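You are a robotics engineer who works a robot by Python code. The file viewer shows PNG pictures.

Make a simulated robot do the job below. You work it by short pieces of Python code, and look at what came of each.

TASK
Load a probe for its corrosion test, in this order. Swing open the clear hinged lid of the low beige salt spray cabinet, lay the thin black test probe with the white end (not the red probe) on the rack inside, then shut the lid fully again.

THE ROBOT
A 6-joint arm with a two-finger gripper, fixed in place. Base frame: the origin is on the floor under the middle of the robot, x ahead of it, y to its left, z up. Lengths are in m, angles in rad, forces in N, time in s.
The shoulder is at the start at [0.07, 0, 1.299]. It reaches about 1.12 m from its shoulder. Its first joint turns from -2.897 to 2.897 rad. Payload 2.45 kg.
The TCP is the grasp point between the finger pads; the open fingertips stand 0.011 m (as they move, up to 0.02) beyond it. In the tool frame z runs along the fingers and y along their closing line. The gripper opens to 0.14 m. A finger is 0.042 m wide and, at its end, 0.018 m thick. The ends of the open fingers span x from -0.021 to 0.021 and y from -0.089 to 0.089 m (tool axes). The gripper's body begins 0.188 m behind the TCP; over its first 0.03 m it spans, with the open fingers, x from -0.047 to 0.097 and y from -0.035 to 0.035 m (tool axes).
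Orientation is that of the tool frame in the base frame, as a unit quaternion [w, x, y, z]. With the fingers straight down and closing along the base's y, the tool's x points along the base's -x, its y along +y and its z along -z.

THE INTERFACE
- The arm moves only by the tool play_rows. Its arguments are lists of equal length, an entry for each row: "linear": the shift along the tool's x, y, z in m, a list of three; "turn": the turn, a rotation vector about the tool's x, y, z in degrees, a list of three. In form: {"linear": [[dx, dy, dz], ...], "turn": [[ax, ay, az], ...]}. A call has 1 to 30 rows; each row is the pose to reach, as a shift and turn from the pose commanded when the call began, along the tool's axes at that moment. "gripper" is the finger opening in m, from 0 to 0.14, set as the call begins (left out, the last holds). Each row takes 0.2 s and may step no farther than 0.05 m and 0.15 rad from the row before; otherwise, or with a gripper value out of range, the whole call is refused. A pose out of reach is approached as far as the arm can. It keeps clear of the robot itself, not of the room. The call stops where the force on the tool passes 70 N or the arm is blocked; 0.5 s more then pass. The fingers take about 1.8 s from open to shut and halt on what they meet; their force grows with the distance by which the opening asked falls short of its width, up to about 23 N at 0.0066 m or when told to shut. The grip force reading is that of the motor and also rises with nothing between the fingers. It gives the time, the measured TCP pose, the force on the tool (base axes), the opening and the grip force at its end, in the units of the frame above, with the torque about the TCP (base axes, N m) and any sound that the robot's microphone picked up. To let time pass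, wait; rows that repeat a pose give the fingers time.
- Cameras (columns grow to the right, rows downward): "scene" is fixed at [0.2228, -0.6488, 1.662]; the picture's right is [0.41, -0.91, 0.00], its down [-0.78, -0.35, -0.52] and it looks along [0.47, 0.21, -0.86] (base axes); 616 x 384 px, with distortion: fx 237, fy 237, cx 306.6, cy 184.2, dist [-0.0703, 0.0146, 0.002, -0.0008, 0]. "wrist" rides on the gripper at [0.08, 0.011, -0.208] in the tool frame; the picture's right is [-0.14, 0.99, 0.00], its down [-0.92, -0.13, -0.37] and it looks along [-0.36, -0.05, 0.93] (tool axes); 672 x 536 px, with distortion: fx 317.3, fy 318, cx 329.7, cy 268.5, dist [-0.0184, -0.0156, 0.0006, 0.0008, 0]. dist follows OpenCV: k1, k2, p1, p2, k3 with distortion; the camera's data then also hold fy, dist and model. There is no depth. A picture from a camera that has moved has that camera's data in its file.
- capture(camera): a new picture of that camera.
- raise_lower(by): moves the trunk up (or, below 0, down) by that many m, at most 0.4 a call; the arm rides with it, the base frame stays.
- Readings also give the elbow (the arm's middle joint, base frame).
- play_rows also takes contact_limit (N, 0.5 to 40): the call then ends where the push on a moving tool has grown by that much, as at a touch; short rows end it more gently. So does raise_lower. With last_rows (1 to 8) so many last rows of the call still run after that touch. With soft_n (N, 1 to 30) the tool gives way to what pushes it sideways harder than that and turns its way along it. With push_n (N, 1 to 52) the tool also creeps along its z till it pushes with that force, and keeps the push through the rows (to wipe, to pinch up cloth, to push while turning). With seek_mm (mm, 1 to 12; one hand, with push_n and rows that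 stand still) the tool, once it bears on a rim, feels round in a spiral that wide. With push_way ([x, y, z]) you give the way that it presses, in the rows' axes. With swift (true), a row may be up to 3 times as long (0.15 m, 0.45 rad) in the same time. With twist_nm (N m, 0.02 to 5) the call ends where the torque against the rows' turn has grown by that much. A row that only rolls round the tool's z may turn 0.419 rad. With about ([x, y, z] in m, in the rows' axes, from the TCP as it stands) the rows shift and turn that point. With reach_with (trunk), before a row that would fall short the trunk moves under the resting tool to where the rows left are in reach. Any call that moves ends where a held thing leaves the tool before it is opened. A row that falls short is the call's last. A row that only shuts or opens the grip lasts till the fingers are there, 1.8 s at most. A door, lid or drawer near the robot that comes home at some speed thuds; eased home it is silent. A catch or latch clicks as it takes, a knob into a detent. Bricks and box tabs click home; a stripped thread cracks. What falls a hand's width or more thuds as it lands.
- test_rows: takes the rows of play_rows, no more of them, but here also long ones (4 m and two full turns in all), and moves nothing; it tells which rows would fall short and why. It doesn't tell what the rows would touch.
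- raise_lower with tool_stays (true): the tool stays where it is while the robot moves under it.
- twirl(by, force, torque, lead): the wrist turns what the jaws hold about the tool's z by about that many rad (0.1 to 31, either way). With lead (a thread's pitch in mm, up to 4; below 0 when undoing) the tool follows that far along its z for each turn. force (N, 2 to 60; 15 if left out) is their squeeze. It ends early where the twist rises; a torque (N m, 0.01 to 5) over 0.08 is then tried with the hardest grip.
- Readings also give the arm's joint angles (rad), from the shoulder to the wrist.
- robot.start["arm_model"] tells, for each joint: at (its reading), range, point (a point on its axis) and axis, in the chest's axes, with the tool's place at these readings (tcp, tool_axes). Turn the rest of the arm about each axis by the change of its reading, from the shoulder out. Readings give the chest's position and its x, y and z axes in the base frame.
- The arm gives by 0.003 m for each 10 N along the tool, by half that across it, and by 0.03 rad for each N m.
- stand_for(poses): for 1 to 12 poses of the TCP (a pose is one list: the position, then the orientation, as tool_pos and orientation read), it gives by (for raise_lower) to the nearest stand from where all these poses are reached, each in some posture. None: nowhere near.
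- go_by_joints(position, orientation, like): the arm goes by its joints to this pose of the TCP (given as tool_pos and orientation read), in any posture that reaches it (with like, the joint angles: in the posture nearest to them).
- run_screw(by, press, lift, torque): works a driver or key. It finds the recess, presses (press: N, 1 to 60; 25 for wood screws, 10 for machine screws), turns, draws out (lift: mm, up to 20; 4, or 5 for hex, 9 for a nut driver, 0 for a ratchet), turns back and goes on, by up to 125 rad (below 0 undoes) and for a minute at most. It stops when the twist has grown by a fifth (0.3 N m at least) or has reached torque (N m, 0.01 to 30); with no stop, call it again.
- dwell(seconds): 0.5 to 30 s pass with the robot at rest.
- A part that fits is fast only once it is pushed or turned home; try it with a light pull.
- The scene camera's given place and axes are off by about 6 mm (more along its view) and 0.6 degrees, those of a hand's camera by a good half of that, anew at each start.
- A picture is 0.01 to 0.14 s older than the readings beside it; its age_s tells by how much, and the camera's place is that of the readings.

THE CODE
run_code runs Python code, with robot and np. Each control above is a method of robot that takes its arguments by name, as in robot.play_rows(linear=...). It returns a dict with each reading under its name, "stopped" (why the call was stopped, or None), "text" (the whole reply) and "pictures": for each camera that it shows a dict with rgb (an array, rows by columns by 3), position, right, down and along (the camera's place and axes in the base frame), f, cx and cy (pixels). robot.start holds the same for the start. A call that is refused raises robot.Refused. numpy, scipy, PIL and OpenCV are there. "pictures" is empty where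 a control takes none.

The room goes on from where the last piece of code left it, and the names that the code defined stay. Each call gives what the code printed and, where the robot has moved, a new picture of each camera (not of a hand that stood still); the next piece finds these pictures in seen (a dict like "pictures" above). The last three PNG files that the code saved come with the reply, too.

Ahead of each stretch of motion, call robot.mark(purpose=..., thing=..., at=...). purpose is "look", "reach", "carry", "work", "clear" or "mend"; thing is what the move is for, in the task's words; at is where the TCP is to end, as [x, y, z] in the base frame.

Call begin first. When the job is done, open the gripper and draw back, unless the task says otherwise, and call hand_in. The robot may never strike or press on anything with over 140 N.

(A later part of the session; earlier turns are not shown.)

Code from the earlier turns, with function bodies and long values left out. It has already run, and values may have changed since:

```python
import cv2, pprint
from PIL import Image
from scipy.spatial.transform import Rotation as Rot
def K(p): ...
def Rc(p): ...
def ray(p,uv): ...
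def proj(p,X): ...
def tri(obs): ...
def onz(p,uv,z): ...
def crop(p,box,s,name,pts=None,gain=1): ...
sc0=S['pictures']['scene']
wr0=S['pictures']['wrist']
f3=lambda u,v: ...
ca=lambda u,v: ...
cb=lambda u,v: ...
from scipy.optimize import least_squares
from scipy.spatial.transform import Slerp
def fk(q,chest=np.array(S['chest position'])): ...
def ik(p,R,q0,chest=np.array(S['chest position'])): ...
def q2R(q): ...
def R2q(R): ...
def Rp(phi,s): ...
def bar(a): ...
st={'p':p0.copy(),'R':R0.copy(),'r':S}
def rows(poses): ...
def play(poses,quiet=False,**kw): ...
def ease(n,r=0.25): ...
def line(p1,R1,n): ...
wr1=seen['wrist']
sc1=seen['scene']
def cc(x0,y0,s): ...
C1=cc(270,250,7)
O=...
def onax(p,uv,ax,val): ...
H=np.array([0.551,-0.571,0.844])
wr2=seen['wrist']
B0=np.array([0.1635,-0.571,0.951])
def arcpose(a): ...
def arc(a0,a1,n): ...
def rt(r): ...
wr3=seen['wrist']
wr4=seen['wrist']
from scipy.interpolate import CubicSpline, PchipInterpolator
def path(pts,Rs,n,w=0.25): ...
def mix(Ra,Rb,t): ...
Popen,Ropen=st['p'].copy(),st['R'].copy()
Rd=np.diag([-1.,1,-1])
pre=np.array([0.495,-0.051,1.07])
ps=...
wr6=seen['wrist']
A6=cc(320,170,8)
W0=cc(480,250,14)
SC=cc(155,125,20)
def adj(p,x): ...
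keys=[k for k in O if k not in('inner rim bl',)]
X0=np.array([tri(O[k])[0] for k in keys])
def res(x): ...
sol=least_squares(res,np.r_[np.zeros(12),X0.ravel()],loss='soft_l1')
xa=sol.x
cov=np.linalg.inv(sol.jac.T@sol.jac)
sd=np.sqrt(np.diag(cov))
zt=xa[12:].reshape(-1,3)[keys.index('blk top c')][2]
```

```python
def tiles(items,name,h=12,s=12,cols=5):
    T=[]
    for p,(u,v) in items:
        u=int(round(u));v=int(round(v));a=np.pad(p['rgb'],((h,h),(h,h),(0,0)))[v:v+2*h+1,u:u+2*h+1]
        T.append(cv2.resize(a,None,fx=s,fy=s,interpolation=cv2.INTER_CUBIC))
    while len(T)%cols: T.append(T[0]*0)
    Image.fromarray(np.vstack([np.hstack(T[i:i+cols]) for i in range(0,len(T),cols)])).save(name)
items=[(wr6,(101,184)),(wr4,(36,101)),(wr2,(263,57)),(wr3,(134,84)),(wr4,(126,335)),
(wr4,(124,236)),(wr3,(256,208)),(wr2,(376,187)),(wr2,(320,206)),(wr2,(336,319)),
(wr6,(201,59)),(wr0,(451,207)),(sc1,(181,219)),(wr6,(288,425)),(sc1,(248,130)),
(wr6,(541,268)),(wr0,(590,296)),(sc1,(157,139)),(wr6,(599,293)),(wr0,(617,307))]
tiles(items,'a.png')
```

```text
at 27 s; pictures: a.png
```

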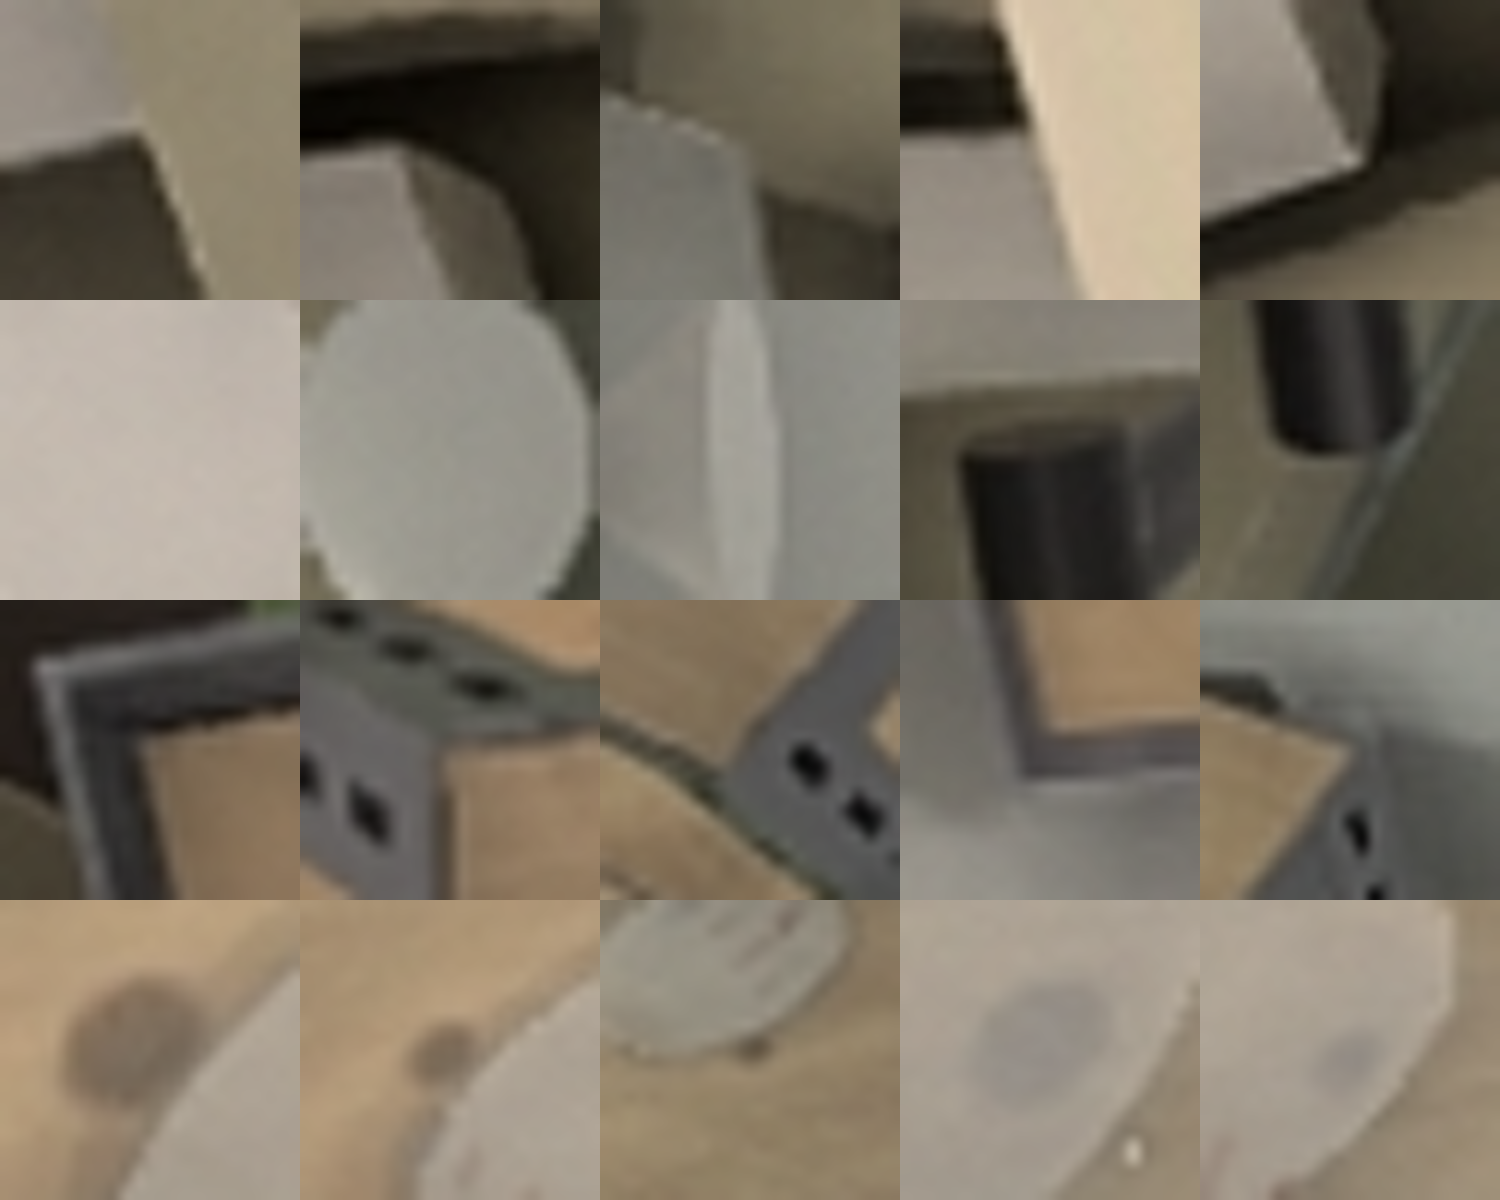

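```python
def T(x,y):
    i=(y//300)*5+x//300;p,(u,v)=items[i];return p,(u+(x%300-149.5)/12,v+(y%300-149.5)/12)
O['rack bl']+= [T(400,150),T(742,147)]
O['rack br']=[T(1363,161),(wr1,C1(448,267)),(sc0,ca(1062,683))]
O['tower']+=[(wr4,(124,235.5)),T(443,458),T(743,452)]
O['hL']+=[T(1043,442)];O['hR']+=[T(1341,412)]
O['shelf fr']=[T(140,742),T(443,753),T(728,773)]
O['shelf br']=[T(1045,735),T(1352,748)]
O['knot']=[T(135,1045),T(445,1057),T(750,1048)]
O['knot2']=[T(1043,1043),T(1347,1062)]
keys=[k for k in O if k not in('inner rim bl',)]
X0=np.array([tri(O[k])[0] for k in keys])
flat=[keys.index(k) for k in('spot','shelf fr','shelf br','knot','knot2')]
def res2(x):
    X=x[12:].reshape(-1,3);z=X[flat,2]
    return np.r_[res(x),(z-z.mean())/0.0005,(X[keys.index('rack bl'),2]-X[keys.index('rack br'),2])/0.0005,(X[keys.index('lid top bl'),2]-X[keys.index('lid top fr'),2])/0.001]
sol=least_squares(res2,np.r_[np.zeros(12),X0.ravel()],loss='soft_l1',x_scale=0.003);xa=sol.x
cov=np.linalg.inv(sol.jac.T@sol.jac);sd=np.sqrt(np.diag(cov))
print(xa[:12],np.sqrt(np.mean(sol.fun**2)))
for k,X,s in zip(keys,xa[12:].reshape(-1,3),sd[12:].reshape(-1,3)): print(k,X,s)
```

```text
[-0.0011 -0.0021  0.0021 -0.0051  0.0024 -0.0049  0.0018 -0.0035  0.0074
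  0.0005  0.0041  0.0057] 0.4343767088851297
hL [ 0.1659 -0.5287  0.948 ] [0.0012 0.0011 0.0016]
hR [ 0.1665 -0.615   0.9475] [0.0012 0.0011 0.0017]
tower [ 0.4904 -0.5709  0.9223] [0.0007 0.0009 0.0015]
lid top bl [ 0.5554 -0.3372  0.9676] [0.0015 0.0014 0.0018]
lid top fr [ 0.1971 -0.8068  0.9675] [0.0013 0.0012 0.0018]
lid bot bl [ 0.556  -0.3367  0.8388] [0.0018 0.0014 0.002 ]
rack bl [ 0.4198 -0.373   0.7975] [0.0009 0.0013 0.0013]
spot [0.6348 0.1037 0.9431] [0.0016 0.0016 0.0026]
blk junction [ 0.5961 -0.0341  0.9471] [0.0017 0.0014 0.0032]
blk top c [ 0.5009 -0.0356  0.9571] [0.0013 0.0013 0.003 ]
red top c [0.4702 0.0199 0.9557] [0.0013 0.0015 0.0033]
blk top corner [ 0.5162 -0.0421  0.9564] [0.0015 0.0013 0.0033]
rack br [ 0.4198 -0.7697  0.7975] [0.001  0.0009 0.0014]
shelf fr [ 0.3265 -0.1462  0.943 ] [0.0011 0.0012 0.0026]
shelf br [ 0.7677 -0.147   0.9432] [0.002  0.0014 0.0026]
knot [0.5755 0.1788 0.9431] [0.0015 0.0017 0.0026]
knot2 [0.6172 0.2534 0.9431] [0.0016 0.0019 0.0026]
at 27 s; pictures: none, as the robot has not moved
```

```python
g=np.array([0.504,-0.0355,0.975])
robot.mark(purpose='reach',thing='thin black test probe with the white end',at=[0.504,-0.0355,0.962])
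r=play(path([[0.503,-0.037,1.015],g],[Rd,Rd],8),gripper=0.036)
if np.linalg.norm(r['contact_force'])<3:
    r=play([(np.array([g[0],g[1],z]),Rd) for z in np.arange(0.973,0.9605,-0.002)],contact_limit=3)
```

```text
max step 0.016380988591706648 4.513336282916408e-17
time_s: 28.7
tool_pos: [0.5011, -0.0349, 0.975]
orientation: [-0.002, 0.001, 1.0, 0.001]
contact_force: [-0.1, -0.7, -0.2]
moment: [0.02, 0.01, -0.04]
width: 0.036
grip_force: 0.1
joint angles: [0.082, 0.546, 0.0, 2.203, 0.003, 0.398, -0.084]
elbow: [0.3192, -0.0184, 1.6344]
joints allow a turn about the tool's z of: [2.967, -2.967]
trunk travel left (down, up): [-0.109, 0.121]
chest position: [0.0394, 0.0001, 1.2997]
chest axes: [[1.0, 0.0, 0.0001], [0.0, 1.0, 0.0], [-0.0001, 0.0, 1.0]]
err [-0.0029  0.0006  0.    ] [ 0.1146  0.2292 -0.1146]
time_s: 30.2
tool_pos: [0.504, -0.0353, 0.9674]
orientation: [-0.002, 0.001, 1.0, 0.001]
contact_force: [0.0, 0.0, 0.6]
moment: [0.0, 0.0, 0.05]
width: 0.036
grip_force: 0.0
joint angles: [0.082, 0.564, 0.0, 2.197, 0.002, 0.386, -0.082]
elbow: [0.3246, -0.022, 1.6292]
joints allow a turn about the tool's z of: [2.967, -2.967]
trunk travel left (down, up): [-0.109, 0.121]
chest position: [0.0395, 0.0001, 1.2997]
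chest axes: [[1.0, 0.0, 0.0], [0.0, 1.0, 0.0], [0.0, 0.0, 1.0]]
stopped in row 5: the force on the tool changed by as much as was asked; the commanded pose now lies on the row's line, as far along as the tool got
err [0.     0.0002 0.0064] [ 0.1146  0.2292 -0.1146]
at 30 s; pictures: scene, wrist
```

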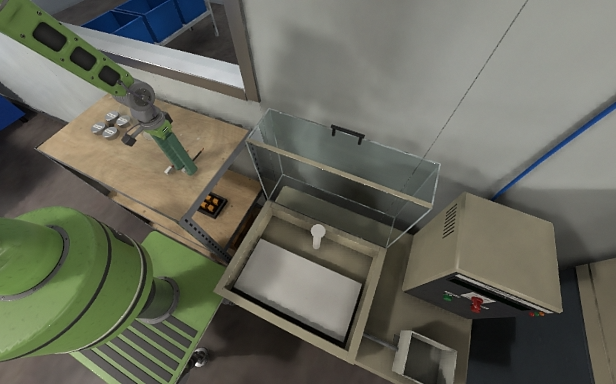

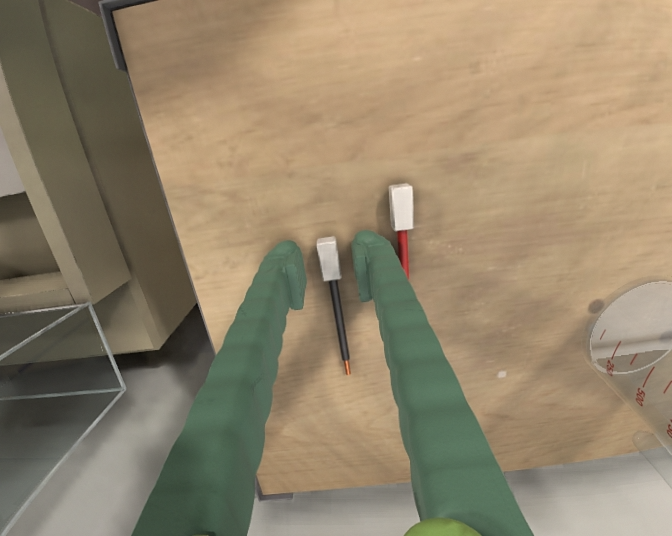

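```python
wr7=seen['wrist']
items=[(wr7,(112,12)),(wr7,(263,494)),(wr7,(596,306)),(wr7,(502,374)),(wr7,(329,261))]
tiles(items,'a.png');crop(wr7,(260,215,420,390),7,'b.png')
```

```text
at 30 s; pictures: a.png, b.png
```

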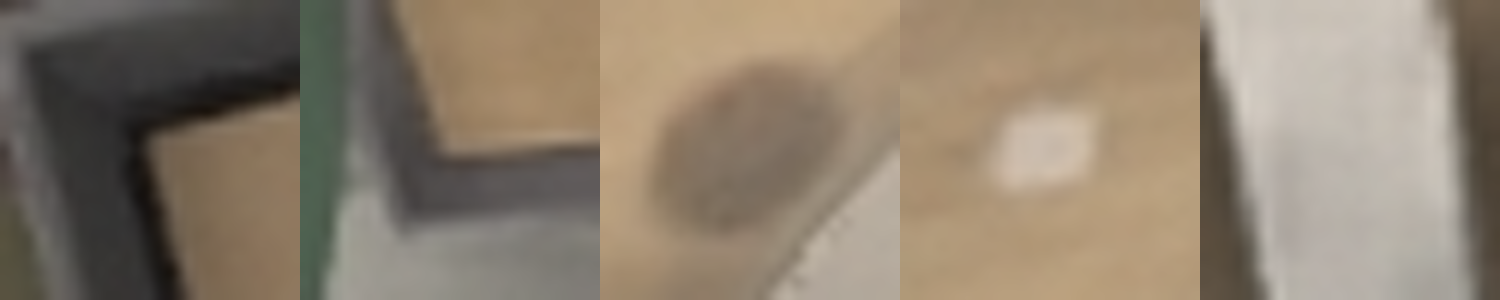

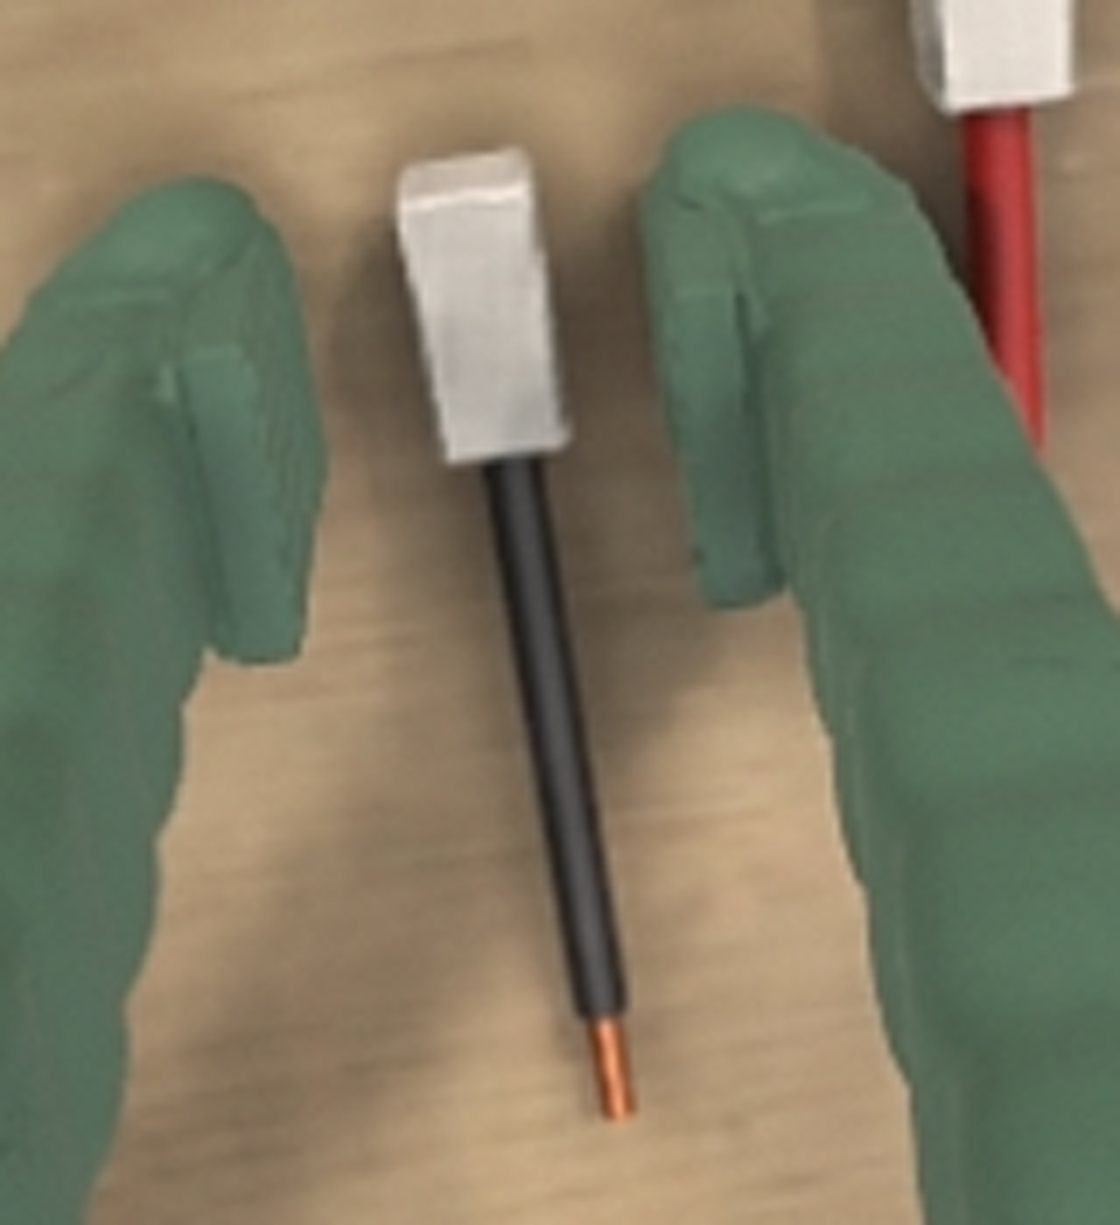

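```python
B7=cc(260,215,7)
new={'shelf fr':T(145,137),'shelf br':T(443,157),'knot':T(745,148),'spot':T(1045,147),'blk top corner':(wr7,B7(444,465)),'blk junction':(wr7,B7(603,1014))}
for k,o in new.items():
    o6=[x for x in O[k] if x[0] is wr6][0]
    print(k,*tri([(adj(p,xa),uv) for p,uv in(o6,o)]));O[k].append(o)
sol=least_squares(res2,xa,loss='soft_l1',x_scale=0.003);xa=sol.x
print(xa[:12],np.sqrt(np.mean(sol.fun**2)))
for k,X in zip(keys,xa[12:].reshape(-1,3)): print(k,X)
```

```text
shelf fr [ 0.3276 -0.145   0.9466] [0.0002, 0.0002]
shelf br [ 0.7664 -0.1463  0.9449] [0.0005, 0.0005]
knot [0.5739 0.1769 0.946 ] [0.0001, 0.0001]
spot [0.6334 0.103  0.9453] [0.0001, 0.0001]
blk top corner [ 0.5148 -0.0421  0.9609] [0.0001, 0.0001]
blk junction [ 0.5939 -0.034   0.9509] [0.0001, 0.0001]
[-0.0016 -0.0024  0.0022 -0.0056  0.0033 -0.0047  0.002  -0.0035  0.0073
  0.0007  0.0037  0.0056] 0.4495720925066911
hL [ 0.166  -0.5286  0.9476]
hR [ 0.1666 -0.6148  0.9471]
tower [ 0.4905 -0.5708  0.9222]
lid top bl [ 0.5555 -0.3371  0.9675]
lid top fr [ 0.1971 -0.8067  0.9673]
lid bot bl [ 0.5562 -0.3367  0.8388]
rack bl [ 0.42   -0.373   0.7973]
spot [0.634  0.1031 0.9444]
blk junction [ 0.5956 -0.0344  0.9482]
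blk top c [ 0.5005 -0.0359  0.9579]
red top c [0.4699 0.0194 0.9567]
blk top corner [ 0.5158 -0.0425  0.9578]
rack br [ 0.4199 -0.7697  0.7973]
shelf fr [ 0.3267 -0.1465  0.9442]
shelf br [ 0.7666 -0.1465  0.9445]
knot [0.5748 0.178  0.9444]
knot2 [0.6164 0.2522 0.9444]
at 30 s; pictures: none, as the robot has not moved
```

```python
r=play([(st['p']+np.array([0,0,0.0005]),st['R'])],gripper=0.0)
```

```text
time_s: 31.3
tool_pos: [0.5021, -0.036, 0.9686]
orientation: [-0.002, 0.001, 1.0, 0.001]
contact_force: [0.4, -0.1, -1.2]
moment: [0.01, 0.01, -0.01]
width: 0.014
grip_force: 22.9
joint angles: [0.082, 0.56, 0.0, 2.197, 0.002, 0.389, -0.082]
elbow: [0.3231, -0.0212, 1.629]
joints allow a turn about the tool's z of: [2.967, -2.967]
trunk travel left (down, up): [-0.109, 0.121]
chest position: [0.0395, 0.0001, 1.2997]
chest axes: [[1.0, 0.0, 0.0], [0.0, 1.0, 0.0], [0.0, 0.0, 1.0]]
err [-0.0019 -0.0007  0.0007] [0. 0. 0.]
at 31 s; pictures: scene, wrist
```

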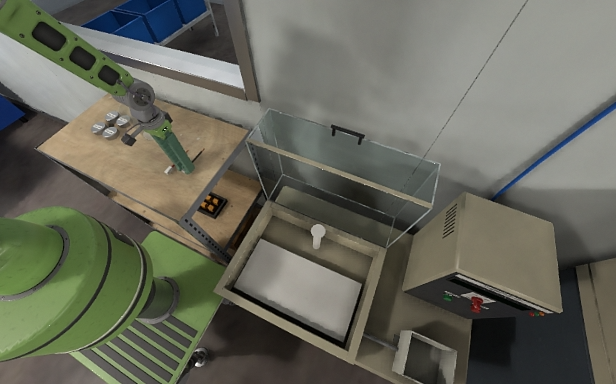

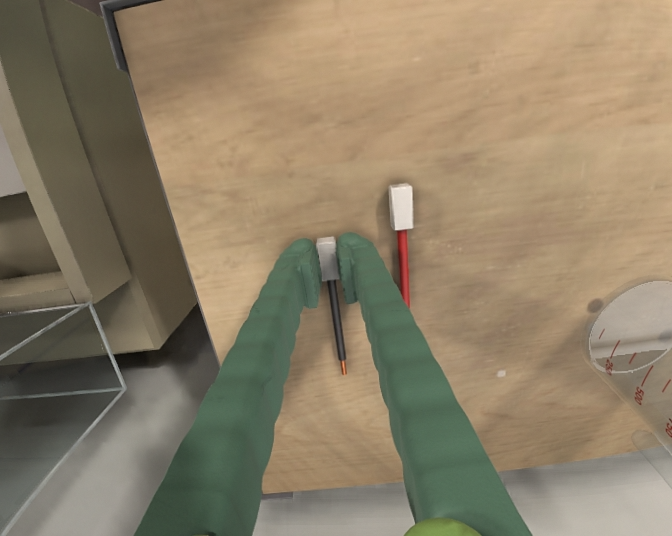

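```python
wr8=seen['wrist']
Rr=Rp(90,1);tgt=np.array([0.325,-0.53,0.835])
ps=path([[0.497,-0.043,1.02],[0.37,-0.27,1.035],[0.328,-0.50,0.95],tgt],[Rd,mix(Rd,Rr,.5),mix(Rd,Rr,.96),Rr],25)
print(robot.test_rows(**rows(ps))['text'])
q=np.array(st['r']['joint angles'])
for p,R in ps[::3]:
    q,e=ik(p,R,q);print(p,p-0.11*R[:,0],q)
robot.mark(purpose='carry',thing='thin black test probe with the white end',at=[0.325,-0.53,0.82])
r=play(ps)
```

```text
max step 0.04174037733645655 0.13757732477757656
every row is in reach
[ 0.5037 -0.0356  0.9719] [ 0.6137 -0.0357  0.9715] [ 0.0831  0.5565  0.      2.1947  0.004   0.3942 -0.0852]
[ 0.4966 -0.0434  1.0202] [ 0.6066 -0.0435  1.0202] [ 0.1016  0.4373  0.      2.2115  0.      0.4928 -0.1016]
[ 0.4581 -0.098   1.0296] [ 0.5667 -0.1154  1.0297] [ 0.2473  0.3733  0.      2.2916  0.0001  0.4765 -0.0887]
[ 0.3971 -0.2031  1.0343] [ 0.491  -0.2604  1.0344] [ 0.5552  0.3391  0.      2.3331  0.0001  0.4694 -0.0073]
[ 0.361  -0.3057  1.0326] [ 0.4292 -0.392   1.0326] [0.8093 0.3999 0.     2.2276 0.     0.5142 0.0937]
[ 0.3398 -0.417   1.0038] [ 0.373  -0.5219  1.0038] [0.9959 0.5724 0.     2.0084 0.     0.5609 0.2685]
[ 0.3281 -0.4987  0.9517] [ 0.3354 -0.6084  0.9517] [1.0925 0.7685 0.     1.7929 0.     0.5802 0.4124]
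[ 0.3253 -0.5252  0.8707] [ 0.3259 -0.6352  0.8707] [1.1178 0.9559 0.     1.6786 0.     0.5071 0.447 ]
[ 0.325 -0.53   0.835] [ 0.325 -0.64   0.835] [1.1218 1.0329 0.     1.6351 0.     0.4737 0.449 ]
time_s: 36.7
tool_pos: [0.3252, -0.533, 0.8362]
orientation: [0.004, 0.705, 0.709, -0.002]
contact_force: [0.5, -0.7, -0.1]
moment: [-0.03, 0.02, -0.03]
width: 0.014
grip_force: 23.2
joint angles: [1.124, 1.03, 0.0, 1.639, 0.0, 0.466, 0.44]
elbow: [0.2332, -0.3427, 1.4804]
joints allow a turn about the tool's z of: [2.443, -3.316]
trunk travel left (down, up): [-0.109, 0.121]
chest position: [0.0395, 0.0001, 1.2997]
chest axes: [[1.0, 0.0, 0.0], [0.0, 1.0, 0.0], [0.0, 0.0, 1.0]]
err [ 0.0002 -0.003   0.0012] [-0.4862 -0.1621  0.3242]
at 37 s; pictures: scene, wrist
```

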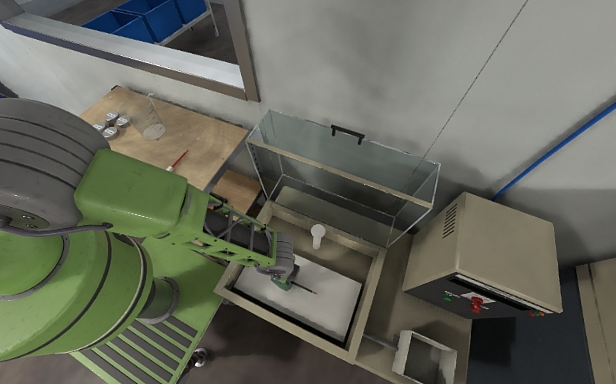

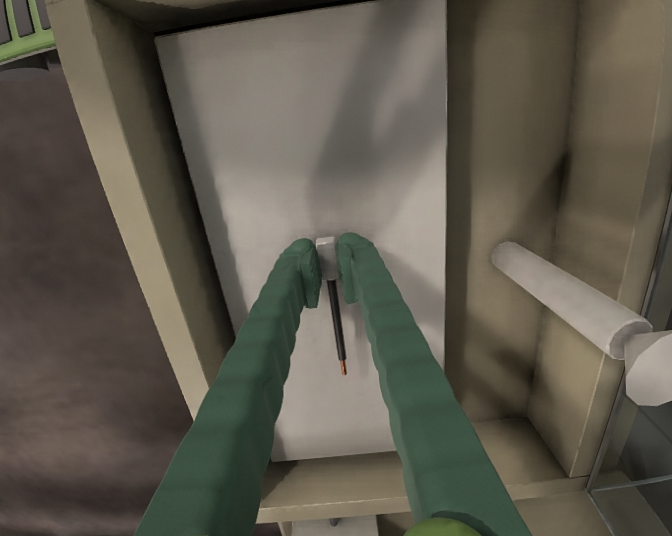

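```python
r=play([(np.array([0.325,-0.53,z]),Rr) for z in np.arange(0.8325,0.812,-0.0025)],contact_limit=3)
```

```text
time_s: 38.9
tool_pos: [0.3253, -0.5311, 0.8212]
orientation: [0.004, 0.705, 0.709, -0.002]
contact_force: [-0.8, -0.1, 0.4]
moment: [-0.01, 0.03, -0.03]
width: 0.014
grip_force: 22.5
joint angles: [1.122, 1.059, 0.0, 1.628, 0.0, 0.447, 0.442]
elbow: [0.2353, -0.3467, 1.4705]
joints allow a turn about the tool's z of: [2.443, -3.316]
trunk travel left (down, up): [-0.109, 0.121]
chest position: [0.0395, 0.0001, 1.2997]
chest axes: [[1.0, 0.0, 0.0], [0.0, 1.0, 0.0], [0.0, 0.0, 1.0]]
stopped in row 8: the force on the tool changed by as much as was asked; the commanded pose now lies on the row's line, as far along as the tool got
err [ 0.0003 -0.0011  0.0087] [-0.4862 -0.1621  0.3242]
at 39 s; pictures: scene, wrist
```

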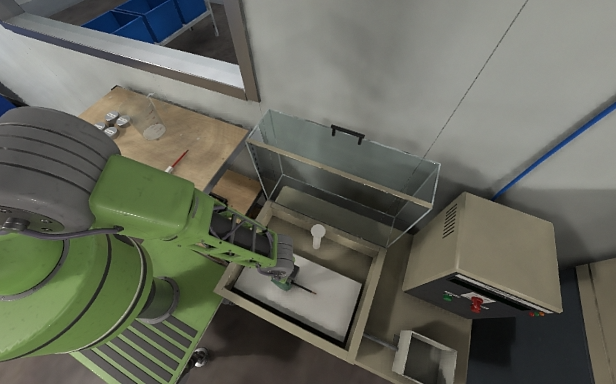

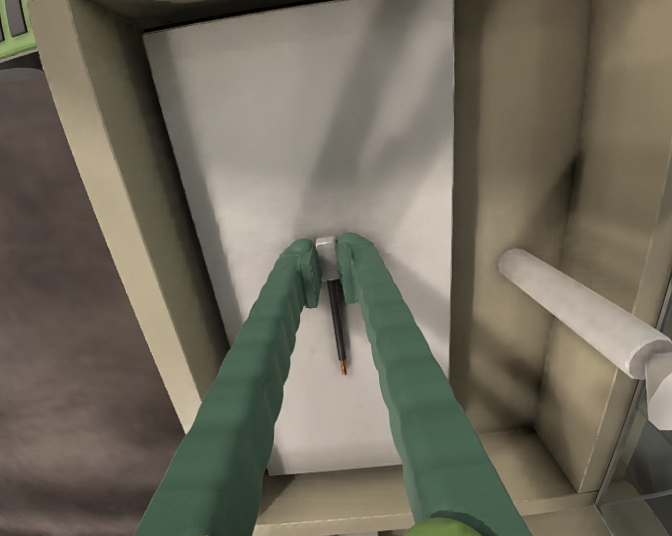

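```python
robot.mark(purpose='clear',thing='thin black test probe with the white end',at=st['p'].tolist())
r=play([(st['p'],st['R'])],gripper=0.032,quiet=True);print(r['width'],r['stopped'])
pre=Popen-0.05*Ropen[:,2]
ps=path([[0.327,-0.532,0.90],[0.42,-0.56,1.19],[0.53,-0.571,1.292],pre],[Rr,Rp(72,1),Rp(64,1),Ropen],21)
print(robot.test_rows(**rows(ps))['text'])
print(min(np.hypot(p[0]-0.54,p[2]-1.205) for p,R in ps))
robot.mark(purpose='reach',thing='handle of the clear hinged lid',at=Popen.tolist())
r=play(ps)
```

```text
0.0317 None
max step 0.0445334389785559 0.053751201509712396
every row is in reach
0.08711412360258922
time_s: 44.3
tool_pos: [0.6208, -0.5765, 1.2791]
orientation: [0.168, 0.687, 0.686, 0.172]
contact_force: [0.3, -0.1, -0.5]
moment: [0.0, -0.02, -0.05]
width: 0.0317
grip_force: 0.1
joint angles: [0.965, 0.768, 0.0, 0.927, 0.429, 1.194, 0.499]
elbow: [0.249, -0.2603, 1.5711]
joints allow a turn about the tool's z of: [2.443, -3.491]
trunk travel left (down, up): [-0.109, 0.121]
chest position: [0.0396, 0.0, 1.2997]
chest axes: [[1.0, 0.0, -0.0001], [0.0, 1.0, 0.0001], [0.0001, -0.0001, 1.0]]
err [ 0.0008 -0.0055 -0.0018] [ 0.334   0.1829 -0.0002]
at 44 s; pictures: scene, wrist
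```

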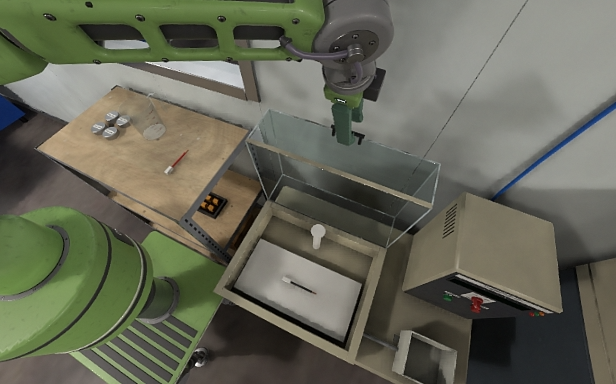

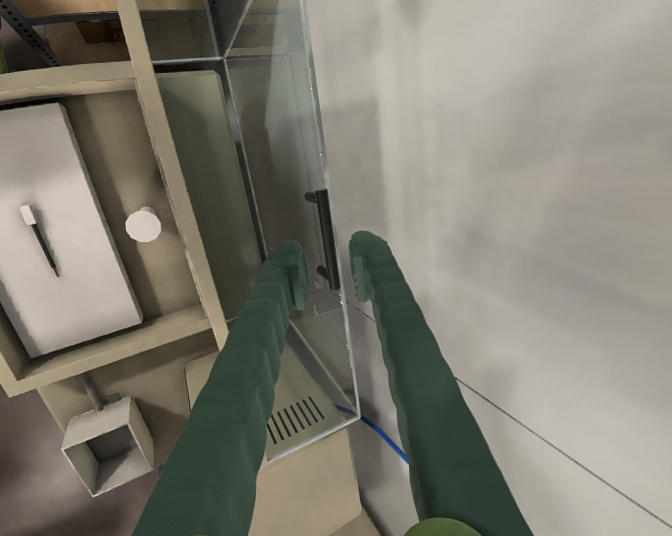

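```python
print(proj(seen['wrist'],[bar(88)+[0,0.043,0],bar(88)-[0,0.043,0]]))
st['p']=np.array(r['tool_pos']);st['R']=q2R(r['orientation'])
r=play(line(Popen-0.001*Ropen[:,2],Ropen,6),gripper=0.028)
if np.linalg.norm(r['contact_force'])<4:
    r=play([(st['p'],st['R'])],gripper=0.0)
```

```text
[[323.4878 188.7727]
 [337.7314 286.2086]]
time_s: 45.9
tool_pos: [0.6434, -0.5692, 1.2396]
orientation: [0.171, 0.686, 0.686, 0.171]
contact_force: [0.0, -0.1, -0.2]
moment: [0.02, -0.03, 0.01]
width: 0.0276
grip_force: 0.0
joint angles: [0.932, 0.798, 0.0, 0.979, 0.436, 1.1, 0.489]
elbow: [0.2648, -0.2618, 1.5587]
joints allow a turn about the tool's z of: [2.443, -3.491]
trunk travel left (down, up): [-0.109, 0.121]
chest position: [0.0396, 0.0002, 1.2997]
chest axes: [[1.0, 0.0, -0.0001], [0.0, 1.0, 0.0], [0.0001, 0.0, 1.0]]
err [0.0004 0.0018 0.002 ] [-0.      0.0061 -0.    ]
time_s: 47.0
tool_pos: [0.6433, -0.5691, 1.2392]
orientation: [0.172, 0.688, 0.684, 0.17]
contact_force: [0.0, 0.7, -0.7]
mean force: [0.05, 0.0, -0.24]
moment: [-0.18, 0.01, -0.02]
width: 0.0063
grip_force: 22.7
joint angles: [0.932, 0.794, 0.0, 0.986, 0.435, 1.093, 0.496]
elbow: [0.2644, -0.2633, 1.5598]
joints allow a turn about the tool's z of: [2.443, -3.491]
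trunk travel left (down, up): [-0.109, 0.121]
chest position: [0.0395, 0.0001, 1.2997]
chest axes: [[1.0, 0.0, 0.0], [0.0, 1.0, 0.0], [0.0, 0.0, 1.0]]
err [0.0003 0.0019 0.0016] [-0.0788  0.0061 -0.3537]
at 47 s; pictures: scene, wrist
```

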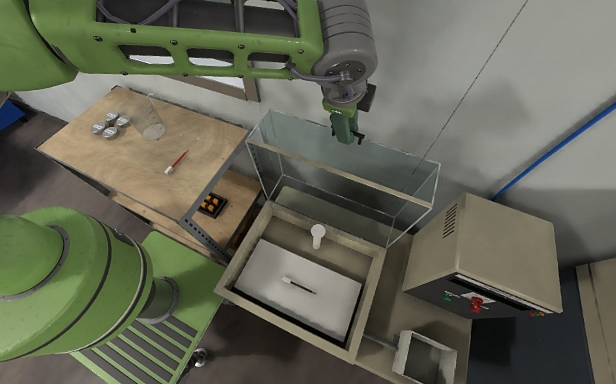

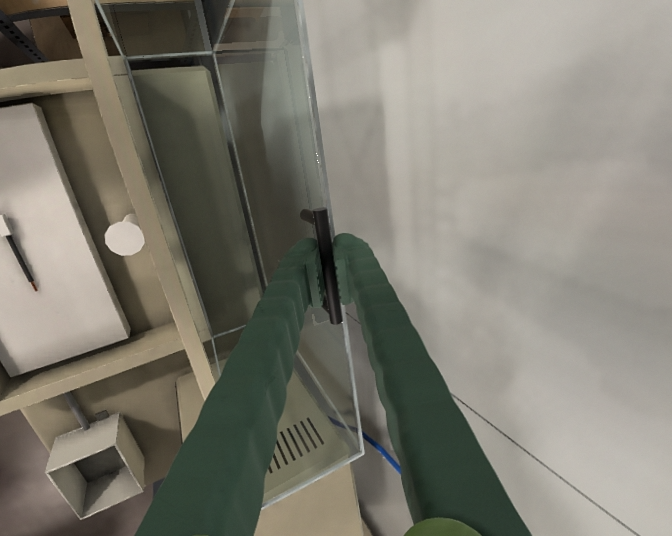

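```python
st['p']=np.array([0.6438,-0.569,1.2385])
H[1]=B0[1]=-0.569
robot.mark(purpose='work',thing='clear hinged lid',at=arcpose(0)[0].tolist())
r=play(arc(88,3,28));fr,ft=rt(r)
if not r['stopped'] and abs(ft)<8 and abs(fr)<15:
    r=play([arcpose(a) for a in np.linspace(3,-1.2,11)[1:]],contact_limit=7);rt(r)
```

```text
time_s: 52.9
tool_pos: [0.1689, -0.5686, 0.97]
orientation: [0.409, 0.577, 0.576, 0.409]
contact_force: [6.4, -6.2, -0.9]
moment: [0.09, -0.07, 0.21]
width: 0.0061
grip_force: 22.4
joint angles: [1.915, 1.218, 0.0, 1.485, 1.124, 1.407, -1.154]
elbow: [-0.0659, -0.3809, 1.4058]
joints allow a turn about the tool's z of: [4.014, -1.745]
trunk travel left (down, up): [-0.109, 0.121]
chest position: [0.0399, -0.0004, 1.2997]
chest axes: [[1.0, 0.0, -0.0004], [0.0, 1.0, 0.0004], [0.0004, -0.0004, 1.0]]
err [ 0.0012  0.0004 -0.0018] [ 0.0468 -0.2079 -0.0662]
radius 0.40233867574470145 Frad -6.359915549415582 Ftan(open+) 1.149553915352347
time_s: 55.4
tool_pos: [0.1638, -0.5692, 0.9503]
orientation: [0.418, 0.572, 0.57, 0.416]
contact_force: [4.4, -3.2, -0.4]
moment: [-0.14, -0.02, -0.22]
width: 0.0061
grip_force: 22.9
joint angles: [1.929, 1.278, 0.0, 1.435, 1.127, 1.429, -1.168]
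elbow: [-0.0734, -0.3857, 1.3812]
joints allow a turn about the tool's z of: [4.189, -1.745]
trunk travel left (down, up): [-0.109, 0.121]
chest position: [0.0397, -0.0003, 1.2997]
chest axes: [[1.0, 0.0, -0.0002], [0.0, 1.0, 0.0003], [0.0002, -0.0003, 1.0]]
stopped in row 10: the force on the tool changed by as much as was asked; the commanded pose now lies on the row's line, as far along as the tool got
err [ 0.0044 -0.0002  0.0068] [-0.0347  0.3189 -0.2266]
radius 0.4015264997481487 Frad -4.348903499757245 Ftan(open+) 0.7791266583805162
at 55 s; pictures: scene, wrist
```

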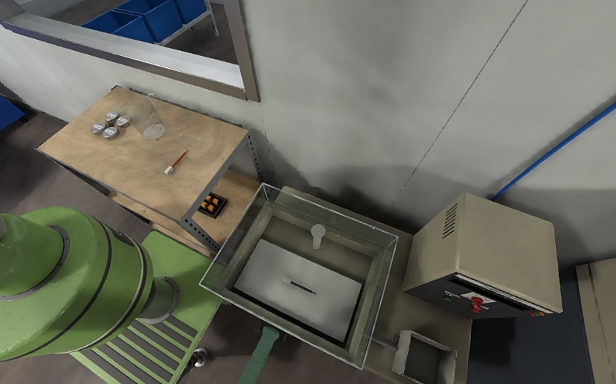

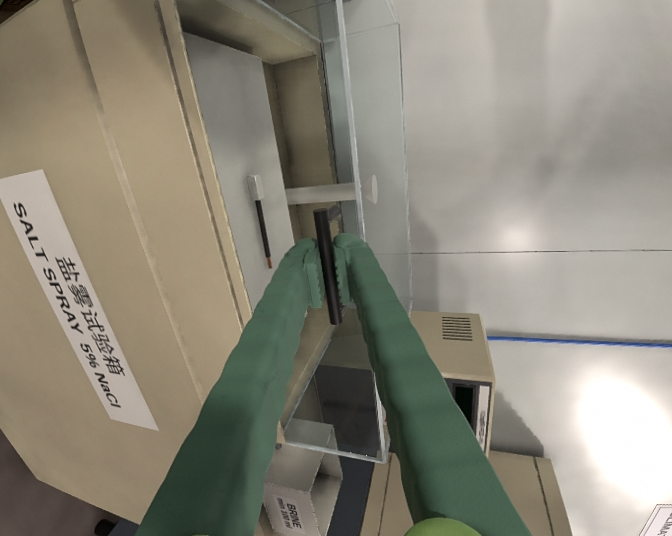

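```python
wr9=seen['wrist']
a=np.hstack([cv2.resize(p['rgb'][60:330,160:300],None,fx=5,fy=5,interpolation=cv2.INTER_CUBIC) for p in(wr2,wr9)])
Image.fromarray(a).save('a.png')
```

```text
at 55 s; pictures: a.png
```

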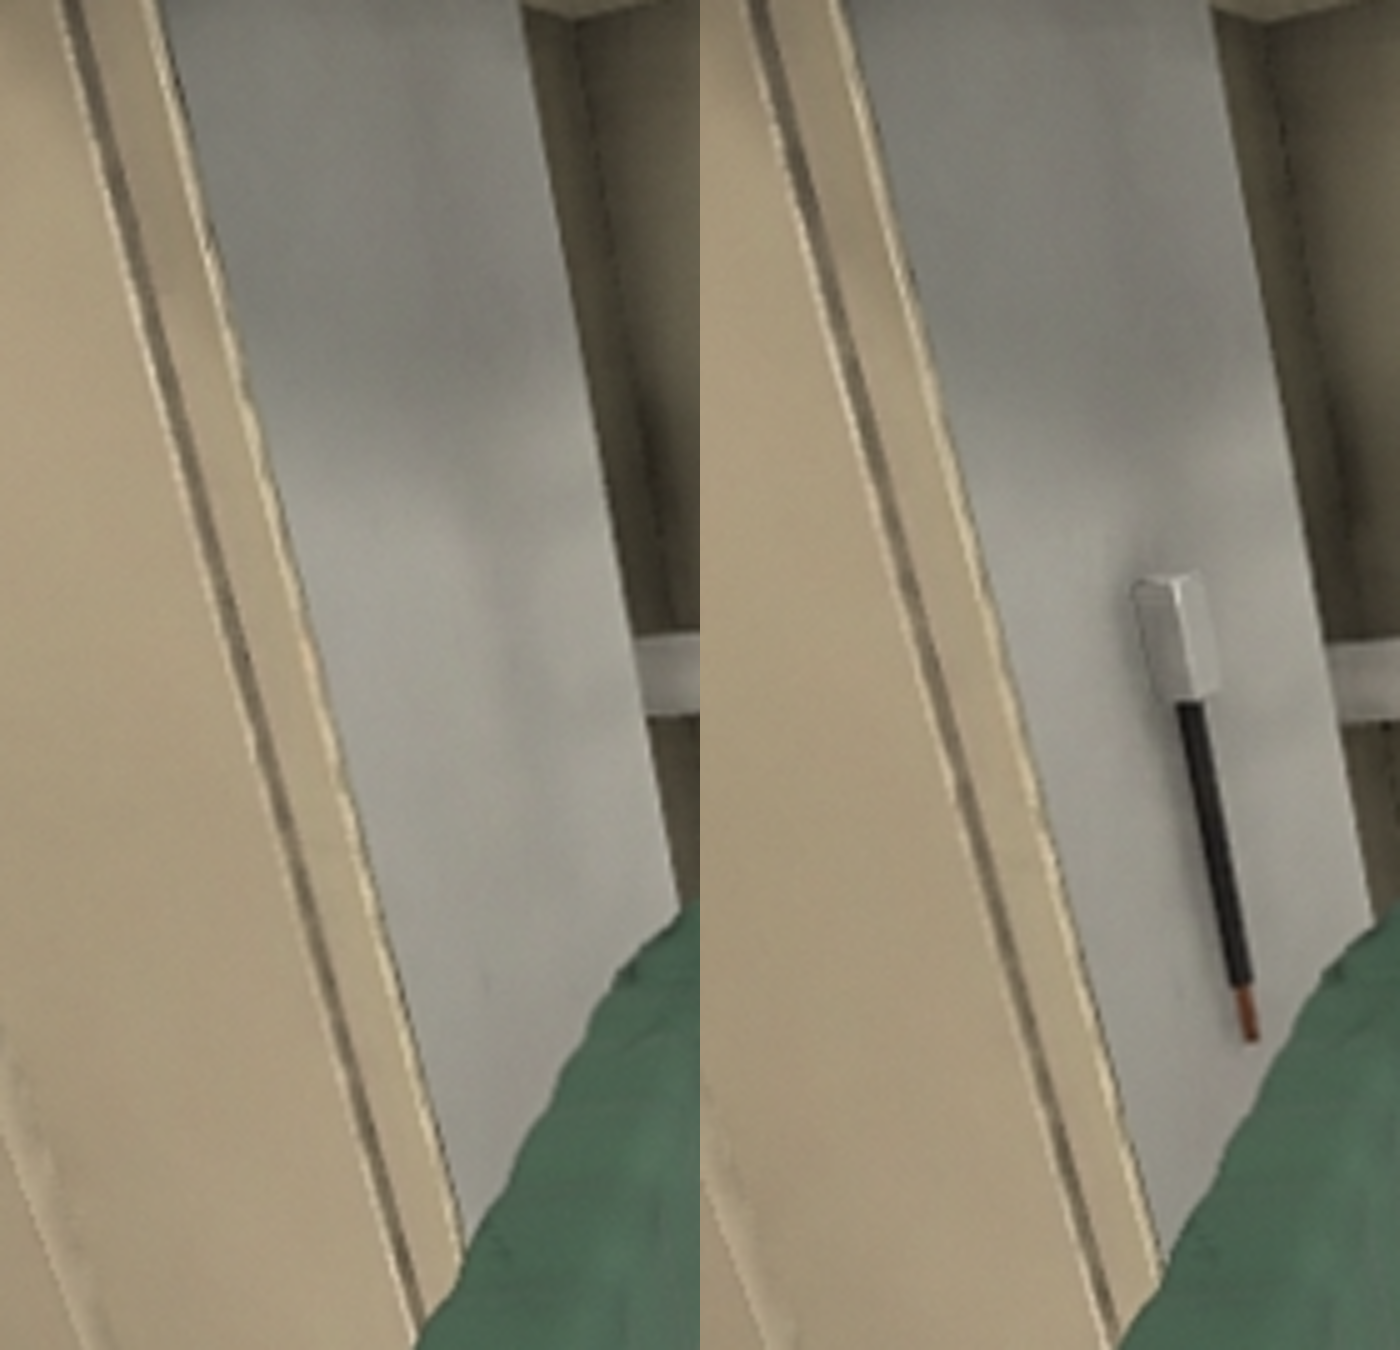

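```python
out=st['p']-0.14*st['R'][:,2]
robot.mark(purpose='clear',thing='handle of the clear hinged lid',at=out.tolist())
r=play([(st['p'],st['R'])],gripper=0.028,quiet=True);print(r['width'],r['contact_force'])
ps=line(out,st['R'],8);print(robot.test_rows(**rows(ps))['text'])
r=play(ps,gripper=0.09)
```

```text
0.0279 [0.4, 0.0, -1.0]
every row is in reach
time_s: 58.4
tool_pos: [0.027, -0.5659, 0.9926]
orientation: [0.417, 0.571, 0.57, 0.419]
contact_force: [-1.2, -0.2, 0.2]
moment: [-0.01, -0.02, -0.01]
width: 0.0897
grip_force: 0.1
joint angles: [2.122, 1.285, 0.0, 1.239, 0.949, 1.614, -1.054]
elbow: [-0.1441, -0.3481, 1.3755]
joints allow a turn about the tool's z of: [4.014, -1.92]
trunk travel left (down, up): [-0.109, 0.121]
chest position: [0.0395, 0.0, 1.2997]
chest axes: [[1.0, 0.0, 0.0], [0.0, 1.0, 0.0001], [0.0, -0.0001, 1.0]]
err [-0.0034  0.0027 -0.0003] [ 0.2136 -0.179   0.2567]
at 58 s; pictures: scene, wrist
```

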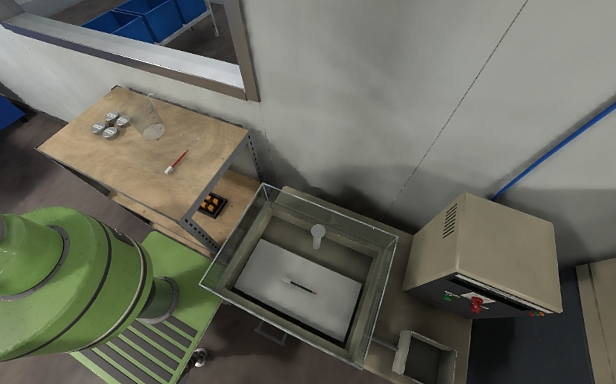

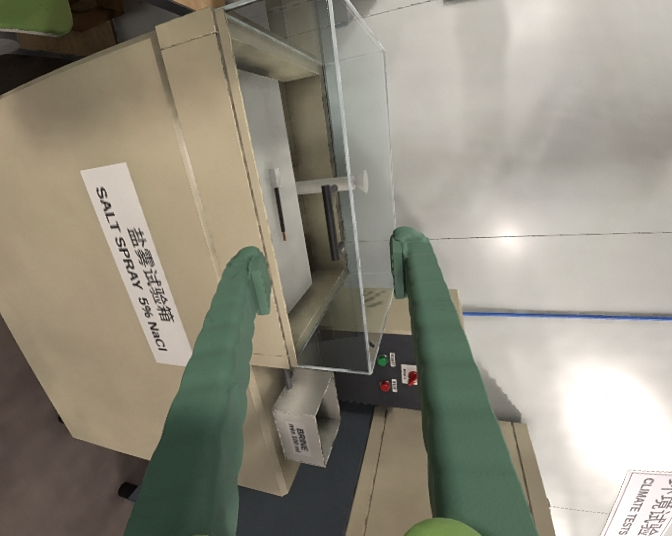

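Request:
hand_in()

```text
Handed in.
```

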